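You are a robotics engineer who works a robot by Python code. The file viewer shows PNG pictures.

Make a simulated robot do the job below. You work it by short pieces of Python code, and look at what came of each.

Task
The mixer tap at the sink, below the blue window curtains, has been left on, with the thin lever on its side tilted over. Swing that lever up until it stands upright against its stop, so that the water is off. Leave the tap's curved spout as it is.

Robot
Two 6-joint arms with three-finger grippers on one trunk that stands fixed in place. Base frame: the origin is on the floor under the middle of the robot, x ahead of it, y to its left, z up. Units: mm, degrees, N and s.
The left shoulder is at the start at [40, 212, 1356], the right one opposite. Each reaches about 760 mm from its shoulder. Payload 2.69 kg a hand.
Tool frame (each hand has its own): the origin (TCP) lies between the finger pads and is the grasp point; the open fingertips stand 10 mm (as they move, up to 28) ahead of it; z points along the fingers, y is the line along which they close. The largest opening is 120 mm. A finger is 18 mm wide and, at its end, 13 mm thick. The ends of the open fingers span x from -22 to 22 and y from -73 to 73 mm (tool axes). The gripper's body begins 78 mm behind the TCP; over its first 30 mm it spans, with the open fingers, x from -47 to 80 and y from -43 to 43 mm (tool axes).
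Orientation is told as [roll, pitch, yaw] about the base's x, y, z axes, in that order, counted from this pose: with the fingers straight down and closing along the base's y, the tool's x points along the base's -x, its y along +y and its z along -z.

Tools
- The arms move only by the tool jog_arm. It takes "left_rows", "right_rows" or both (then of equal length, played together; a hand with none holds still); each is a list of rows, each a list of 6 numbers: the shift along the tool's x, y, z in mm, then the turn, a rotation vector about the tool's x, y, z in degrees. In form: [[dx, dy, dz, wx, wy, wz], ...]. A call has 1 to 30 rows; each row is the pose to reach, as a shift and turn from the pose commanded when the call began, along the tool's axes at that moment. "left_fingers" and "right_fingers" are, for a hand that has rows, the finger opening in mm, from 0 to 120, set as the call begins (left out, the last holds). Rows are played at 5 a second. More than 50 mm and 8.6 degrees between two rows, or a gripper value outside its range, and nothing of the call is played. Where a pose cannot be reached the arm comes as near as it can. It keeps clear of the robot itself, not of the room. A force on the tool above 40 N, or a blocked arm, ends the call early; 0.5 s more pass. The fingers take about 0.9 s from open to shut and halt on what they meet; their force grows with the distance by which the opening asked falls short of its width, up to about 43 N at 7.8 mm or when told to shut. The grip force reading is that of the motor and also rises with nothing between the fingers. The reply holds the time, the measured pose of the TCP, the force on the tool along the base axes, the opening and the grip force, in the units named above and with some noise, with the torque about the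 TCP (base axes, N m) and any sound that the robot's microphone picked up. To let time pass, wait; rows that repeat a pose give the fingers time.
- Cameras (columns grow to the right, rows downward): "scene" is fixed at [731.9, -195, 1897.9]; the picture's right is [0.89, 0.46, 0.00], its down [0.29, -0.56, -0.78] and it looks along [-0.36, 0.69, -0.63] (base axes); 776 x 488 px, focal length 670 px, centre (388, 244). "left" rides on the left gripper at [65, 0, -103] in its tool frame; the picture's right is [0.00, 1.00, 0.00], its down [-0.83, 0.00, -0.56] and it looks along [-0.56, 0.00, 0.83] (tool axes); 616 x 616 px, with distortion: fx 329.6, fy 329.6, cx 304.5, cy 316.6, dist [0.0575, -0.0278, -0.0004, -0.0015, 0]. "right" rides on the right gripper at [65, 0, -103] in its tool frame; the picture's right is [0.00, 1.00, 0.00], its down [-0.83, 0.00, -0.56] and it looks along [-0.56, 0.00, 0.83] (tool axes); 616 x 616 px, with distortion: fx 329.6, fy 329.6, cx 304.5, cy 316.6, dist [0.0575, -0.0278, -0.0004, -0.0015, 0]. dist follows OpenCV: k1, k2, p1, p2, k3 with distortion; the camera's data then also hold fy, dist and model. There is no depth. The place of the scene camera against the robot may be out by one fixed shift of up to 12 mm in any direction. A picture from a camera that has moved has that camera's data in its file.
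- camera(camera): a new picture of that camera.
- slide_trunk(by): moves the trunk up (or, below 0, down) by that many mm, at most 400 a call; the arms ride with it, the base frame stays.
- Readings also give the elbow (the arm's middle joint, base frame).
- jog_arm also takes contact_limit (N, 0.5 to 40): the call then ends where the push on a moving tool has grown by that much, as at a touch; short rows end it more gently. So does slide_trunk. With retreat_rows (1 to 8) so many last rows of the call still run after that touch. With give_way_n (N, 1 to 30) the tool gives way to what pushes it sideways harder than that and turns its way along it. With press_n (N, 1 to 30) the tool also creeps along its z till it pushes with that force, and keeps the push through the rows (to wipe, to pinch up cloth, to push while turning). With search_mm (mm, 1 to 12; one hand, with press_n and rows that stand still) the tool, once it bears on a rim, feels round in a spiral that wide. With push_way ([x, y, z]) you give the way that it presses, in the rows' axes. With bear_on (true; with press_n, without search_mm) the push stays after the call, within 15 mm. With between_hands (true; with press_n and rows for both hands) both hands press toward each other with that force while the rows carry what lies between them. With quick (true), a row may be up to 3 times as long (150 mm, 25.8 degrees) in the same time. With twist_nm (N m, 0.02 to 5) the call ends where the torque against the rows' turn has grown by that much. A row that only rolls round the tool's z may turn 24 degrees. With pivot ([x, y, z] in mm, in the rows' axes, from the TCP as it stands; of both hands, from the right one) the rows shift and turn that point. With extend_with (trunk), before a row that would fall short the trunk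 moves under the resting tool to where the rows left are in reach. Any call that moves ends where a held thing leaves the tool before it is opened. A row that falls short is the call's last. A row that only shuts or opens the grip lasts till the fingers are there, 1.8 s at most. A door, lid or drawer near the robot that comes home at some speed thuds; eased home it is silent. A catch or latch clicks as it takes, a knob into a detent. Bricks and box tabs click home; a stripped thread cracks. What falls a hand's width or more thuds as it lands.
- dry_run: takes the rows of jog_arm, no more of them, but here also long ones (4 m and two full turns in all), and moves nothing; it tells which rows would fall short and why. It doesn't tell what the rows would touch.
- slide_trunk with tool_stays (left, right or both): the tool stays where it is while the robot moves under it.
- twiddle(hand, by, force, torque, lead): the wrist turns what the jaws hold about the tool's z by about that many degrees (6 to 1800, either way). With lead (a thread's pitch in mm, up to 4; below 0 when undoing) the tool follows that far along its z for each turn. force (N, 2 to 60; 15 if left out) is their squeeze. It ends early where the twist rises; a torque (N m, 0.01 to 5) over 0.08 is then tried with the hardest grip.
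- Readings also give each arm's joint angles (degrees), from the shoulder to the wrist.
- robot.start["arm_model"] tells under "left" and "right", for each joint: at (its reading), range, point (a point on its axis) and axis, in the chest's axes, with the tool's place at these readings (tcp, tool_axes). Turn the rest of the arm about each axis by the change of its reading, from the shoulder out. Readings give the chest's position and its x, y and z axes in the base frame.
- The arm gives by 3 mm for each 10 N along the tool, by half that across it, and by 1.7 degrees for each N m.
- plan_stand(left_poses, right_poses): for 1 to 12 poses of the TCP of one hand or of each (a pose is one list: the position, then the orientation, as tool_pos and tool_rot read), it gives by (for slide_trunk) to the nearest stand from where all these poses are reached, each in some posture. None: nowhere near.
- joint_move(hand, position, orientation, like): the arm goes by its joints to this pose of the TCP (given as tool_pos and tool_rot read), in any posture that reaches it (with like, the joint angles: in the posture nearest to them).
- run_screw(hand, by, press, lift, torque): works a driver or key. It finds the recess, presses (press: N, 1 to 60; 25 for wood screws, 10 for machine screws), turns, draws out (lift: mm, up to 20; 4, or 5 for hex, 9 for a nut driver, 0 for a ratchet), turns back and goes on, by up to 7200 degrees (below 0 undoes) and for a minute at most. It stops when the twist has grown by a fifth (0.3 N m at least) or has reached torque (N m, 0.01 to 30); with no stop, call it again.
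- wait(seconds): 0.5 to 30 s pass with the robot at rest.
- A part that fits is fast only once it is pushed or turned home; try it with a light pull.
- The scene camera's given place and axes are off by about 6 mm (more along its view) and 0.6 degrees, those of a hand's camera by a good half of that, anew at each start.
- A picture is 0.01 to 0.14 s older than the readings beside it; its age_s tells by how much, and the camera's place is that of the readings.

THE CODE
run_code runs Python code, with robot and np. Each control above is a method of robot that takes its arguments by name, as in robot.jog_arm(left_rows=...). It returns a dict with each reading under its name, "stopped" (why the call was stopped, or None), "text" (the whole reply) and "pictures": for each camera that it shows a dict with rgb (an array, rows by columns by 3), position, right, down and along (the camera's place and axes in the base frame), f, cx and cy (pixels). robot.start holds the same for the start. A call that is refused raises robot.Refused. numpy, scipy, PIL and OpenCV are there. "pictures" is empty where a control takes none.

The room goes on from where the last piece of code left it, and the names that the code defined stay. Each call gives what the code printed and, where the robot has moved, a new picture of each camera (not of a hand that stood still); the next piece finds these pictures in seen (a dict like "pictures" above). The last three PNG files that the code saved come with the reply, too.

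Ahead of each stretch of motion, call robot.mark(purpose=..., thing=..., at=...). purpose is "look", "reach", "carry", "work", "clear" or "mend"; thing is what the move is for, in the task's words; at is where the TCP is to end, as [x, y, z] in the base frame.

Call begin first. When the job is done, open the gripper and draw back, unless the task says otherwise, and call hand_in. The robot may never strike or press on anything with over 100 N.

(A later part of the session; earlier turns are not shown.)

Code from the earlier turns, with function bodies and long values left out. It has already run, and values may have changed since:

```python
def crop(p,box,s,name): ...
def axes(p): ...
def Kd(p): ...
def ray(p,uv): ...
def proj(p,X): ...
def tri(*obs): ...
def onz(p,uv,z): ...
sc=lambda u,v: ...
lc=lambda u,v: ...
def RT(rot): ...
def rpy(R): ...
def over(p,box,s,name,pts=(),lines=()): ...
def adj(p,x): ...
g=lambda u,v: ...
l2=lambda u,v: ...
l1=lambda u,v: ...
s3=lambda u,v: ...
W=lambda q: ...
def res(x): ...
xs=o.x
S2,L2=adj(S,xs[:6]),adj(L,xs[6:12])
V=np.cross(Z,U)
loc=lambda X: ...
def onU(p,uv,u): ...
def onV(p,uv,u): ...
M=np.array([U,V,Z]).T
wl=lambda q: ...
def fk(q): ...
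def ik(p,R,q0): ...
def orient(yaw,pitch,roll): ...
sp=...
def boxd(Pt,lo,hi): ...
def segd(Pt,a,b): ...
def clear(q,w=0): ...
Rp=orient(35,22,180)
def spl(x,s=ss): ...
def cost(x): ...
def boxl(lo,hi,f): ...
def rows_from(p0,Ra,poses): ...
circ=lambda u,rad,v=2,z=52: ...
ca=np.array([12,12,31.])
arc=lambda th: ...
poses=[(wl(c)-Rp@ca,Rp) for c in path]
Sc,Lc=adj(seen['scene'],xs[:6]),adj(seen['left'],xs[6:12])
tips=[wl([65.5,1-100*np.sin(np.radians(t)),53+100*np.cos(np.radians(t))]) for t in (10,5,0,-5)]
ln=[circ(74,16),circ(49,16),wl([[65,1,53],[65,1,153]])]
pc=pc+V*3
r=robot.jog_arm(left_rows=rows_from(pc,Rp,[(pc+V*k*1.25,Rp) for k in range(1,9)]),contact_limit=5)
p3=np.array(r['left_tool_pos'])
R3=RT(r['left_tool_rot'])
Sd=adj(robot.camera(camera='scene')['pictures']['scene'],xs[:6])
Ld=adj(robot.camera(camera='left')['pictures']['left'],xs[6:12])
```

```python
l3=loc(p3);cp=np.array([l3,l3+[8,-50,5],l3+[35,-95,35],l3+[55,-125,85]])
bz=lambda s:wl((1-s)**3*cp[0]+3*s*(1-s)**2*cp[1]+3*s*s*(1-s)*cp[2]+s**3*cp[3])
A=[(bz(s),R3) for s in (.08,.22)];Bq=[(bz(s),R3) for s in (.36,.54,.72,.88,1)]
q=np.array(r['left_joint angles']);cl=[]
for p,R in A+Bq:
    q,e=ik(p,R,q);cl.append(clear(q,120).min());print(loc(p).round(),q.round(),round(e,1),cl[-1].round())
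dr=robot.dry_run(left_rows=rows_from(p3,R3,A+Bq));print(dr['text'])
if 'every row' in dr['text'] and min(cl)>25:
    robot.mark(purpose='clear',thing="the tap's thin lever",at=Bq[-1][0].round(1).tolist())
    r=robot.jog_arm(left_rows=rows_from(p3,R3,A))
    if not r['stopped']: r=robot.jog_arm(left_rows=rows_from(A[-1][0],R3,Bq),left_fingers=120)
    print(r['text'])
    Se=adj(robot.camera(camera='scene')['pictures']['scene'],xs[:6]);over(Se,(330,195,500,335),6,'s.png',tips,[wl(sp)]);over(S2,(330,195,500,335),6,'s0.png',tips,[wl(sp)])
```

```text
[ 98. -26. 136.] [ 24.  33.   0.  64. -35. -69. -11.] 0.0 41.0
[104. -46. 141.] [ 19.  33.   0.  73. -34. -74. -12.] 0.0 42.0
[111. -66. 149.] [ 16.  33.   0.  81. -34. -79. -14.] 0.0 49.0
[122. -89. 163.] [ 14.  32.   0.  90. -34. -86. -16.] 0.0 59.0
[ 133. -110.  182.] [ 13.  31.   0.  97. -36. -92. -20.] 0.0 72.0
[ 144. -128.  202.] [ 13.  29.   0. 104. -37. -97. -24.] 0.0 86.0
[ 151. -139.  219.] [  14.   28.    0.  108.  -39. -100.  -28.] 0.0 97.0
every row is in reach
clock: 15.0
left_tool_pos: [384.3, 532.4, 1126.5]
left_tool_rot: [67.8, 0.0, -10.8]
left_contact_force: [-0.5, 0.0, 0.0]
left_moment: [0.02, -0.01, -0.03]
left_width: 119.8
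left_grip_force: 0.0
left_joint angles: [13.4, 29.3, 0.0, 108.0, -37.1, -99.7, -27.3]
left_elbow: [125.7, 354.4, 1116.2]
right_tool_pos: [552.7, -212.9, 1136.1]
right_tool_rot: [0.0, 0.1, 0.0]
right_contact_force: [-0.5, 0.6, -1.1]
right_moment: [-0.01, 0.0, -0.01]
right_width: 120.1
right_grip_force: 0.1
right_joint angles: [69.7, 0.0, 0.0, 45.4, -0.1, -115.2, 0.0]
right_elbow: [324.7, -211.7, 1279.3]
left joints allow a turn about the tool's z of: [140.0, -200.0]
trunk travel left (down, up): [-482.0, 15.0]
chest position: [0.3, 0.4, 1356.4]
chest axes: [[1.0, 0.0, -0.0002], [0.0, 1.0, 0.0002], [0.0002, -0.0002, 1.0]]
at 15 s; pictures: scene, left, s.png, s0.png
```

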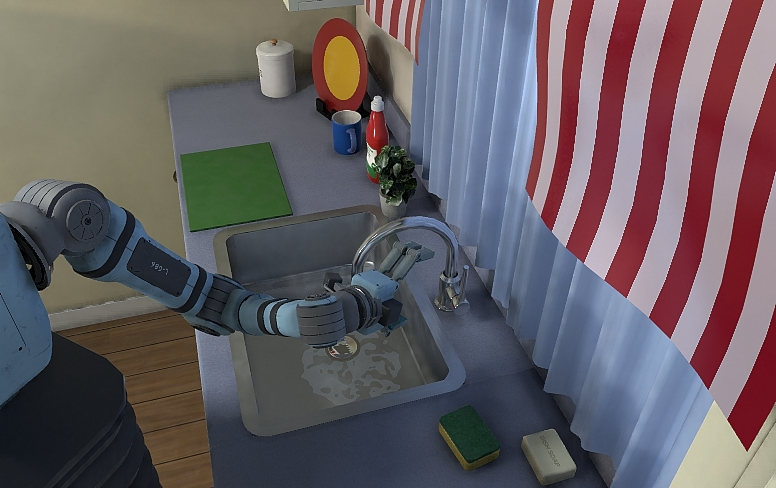

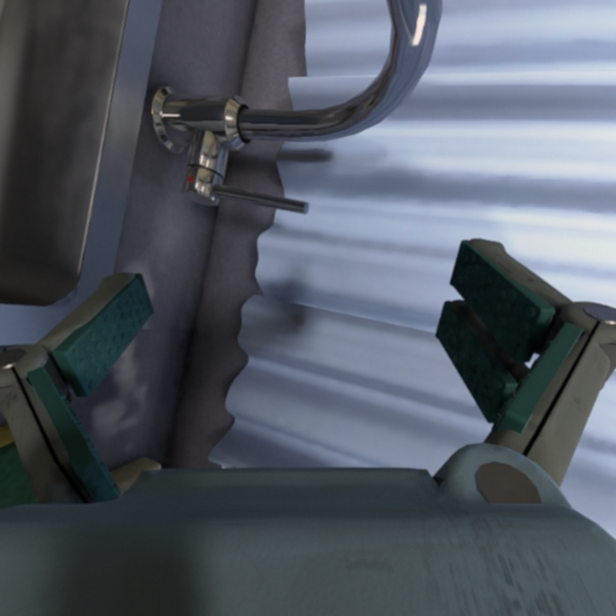

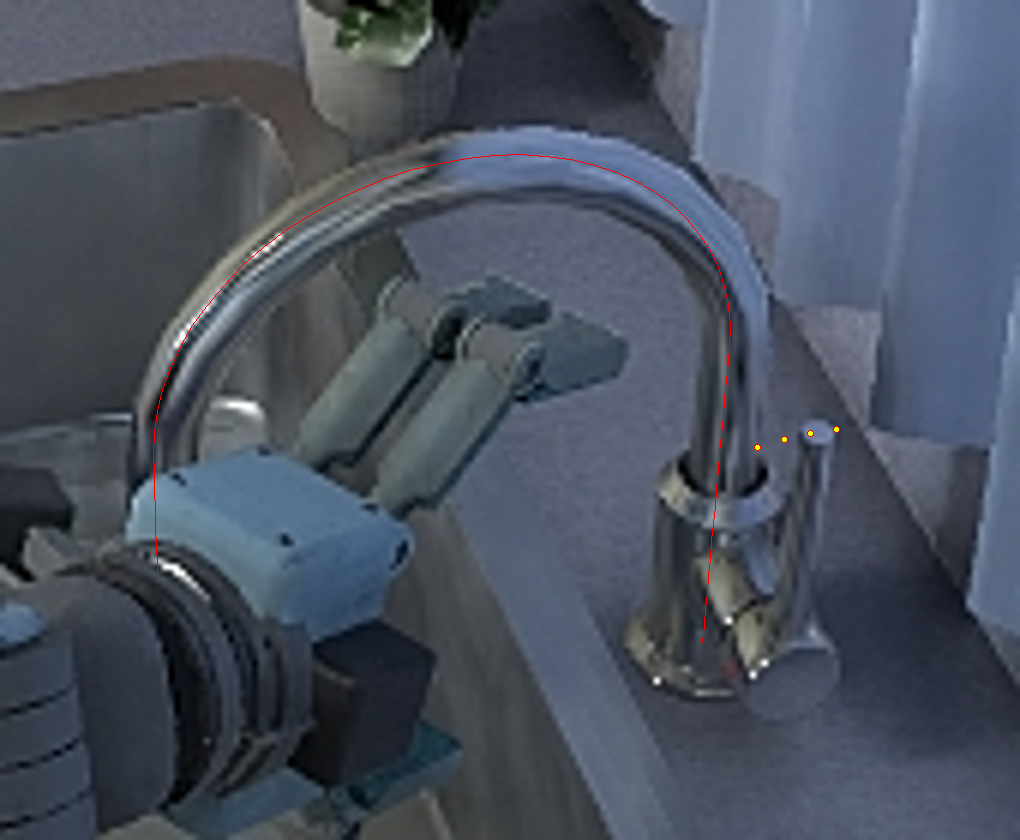

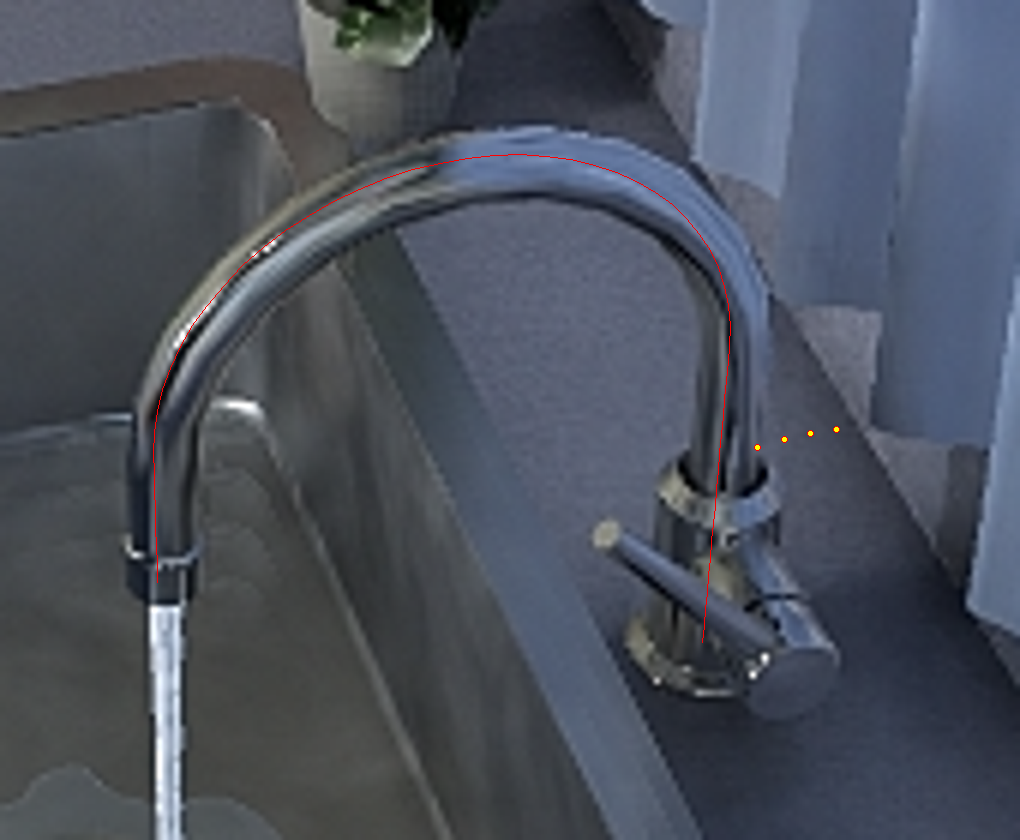

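Request:
hand_in()

```text
Handed in.
```

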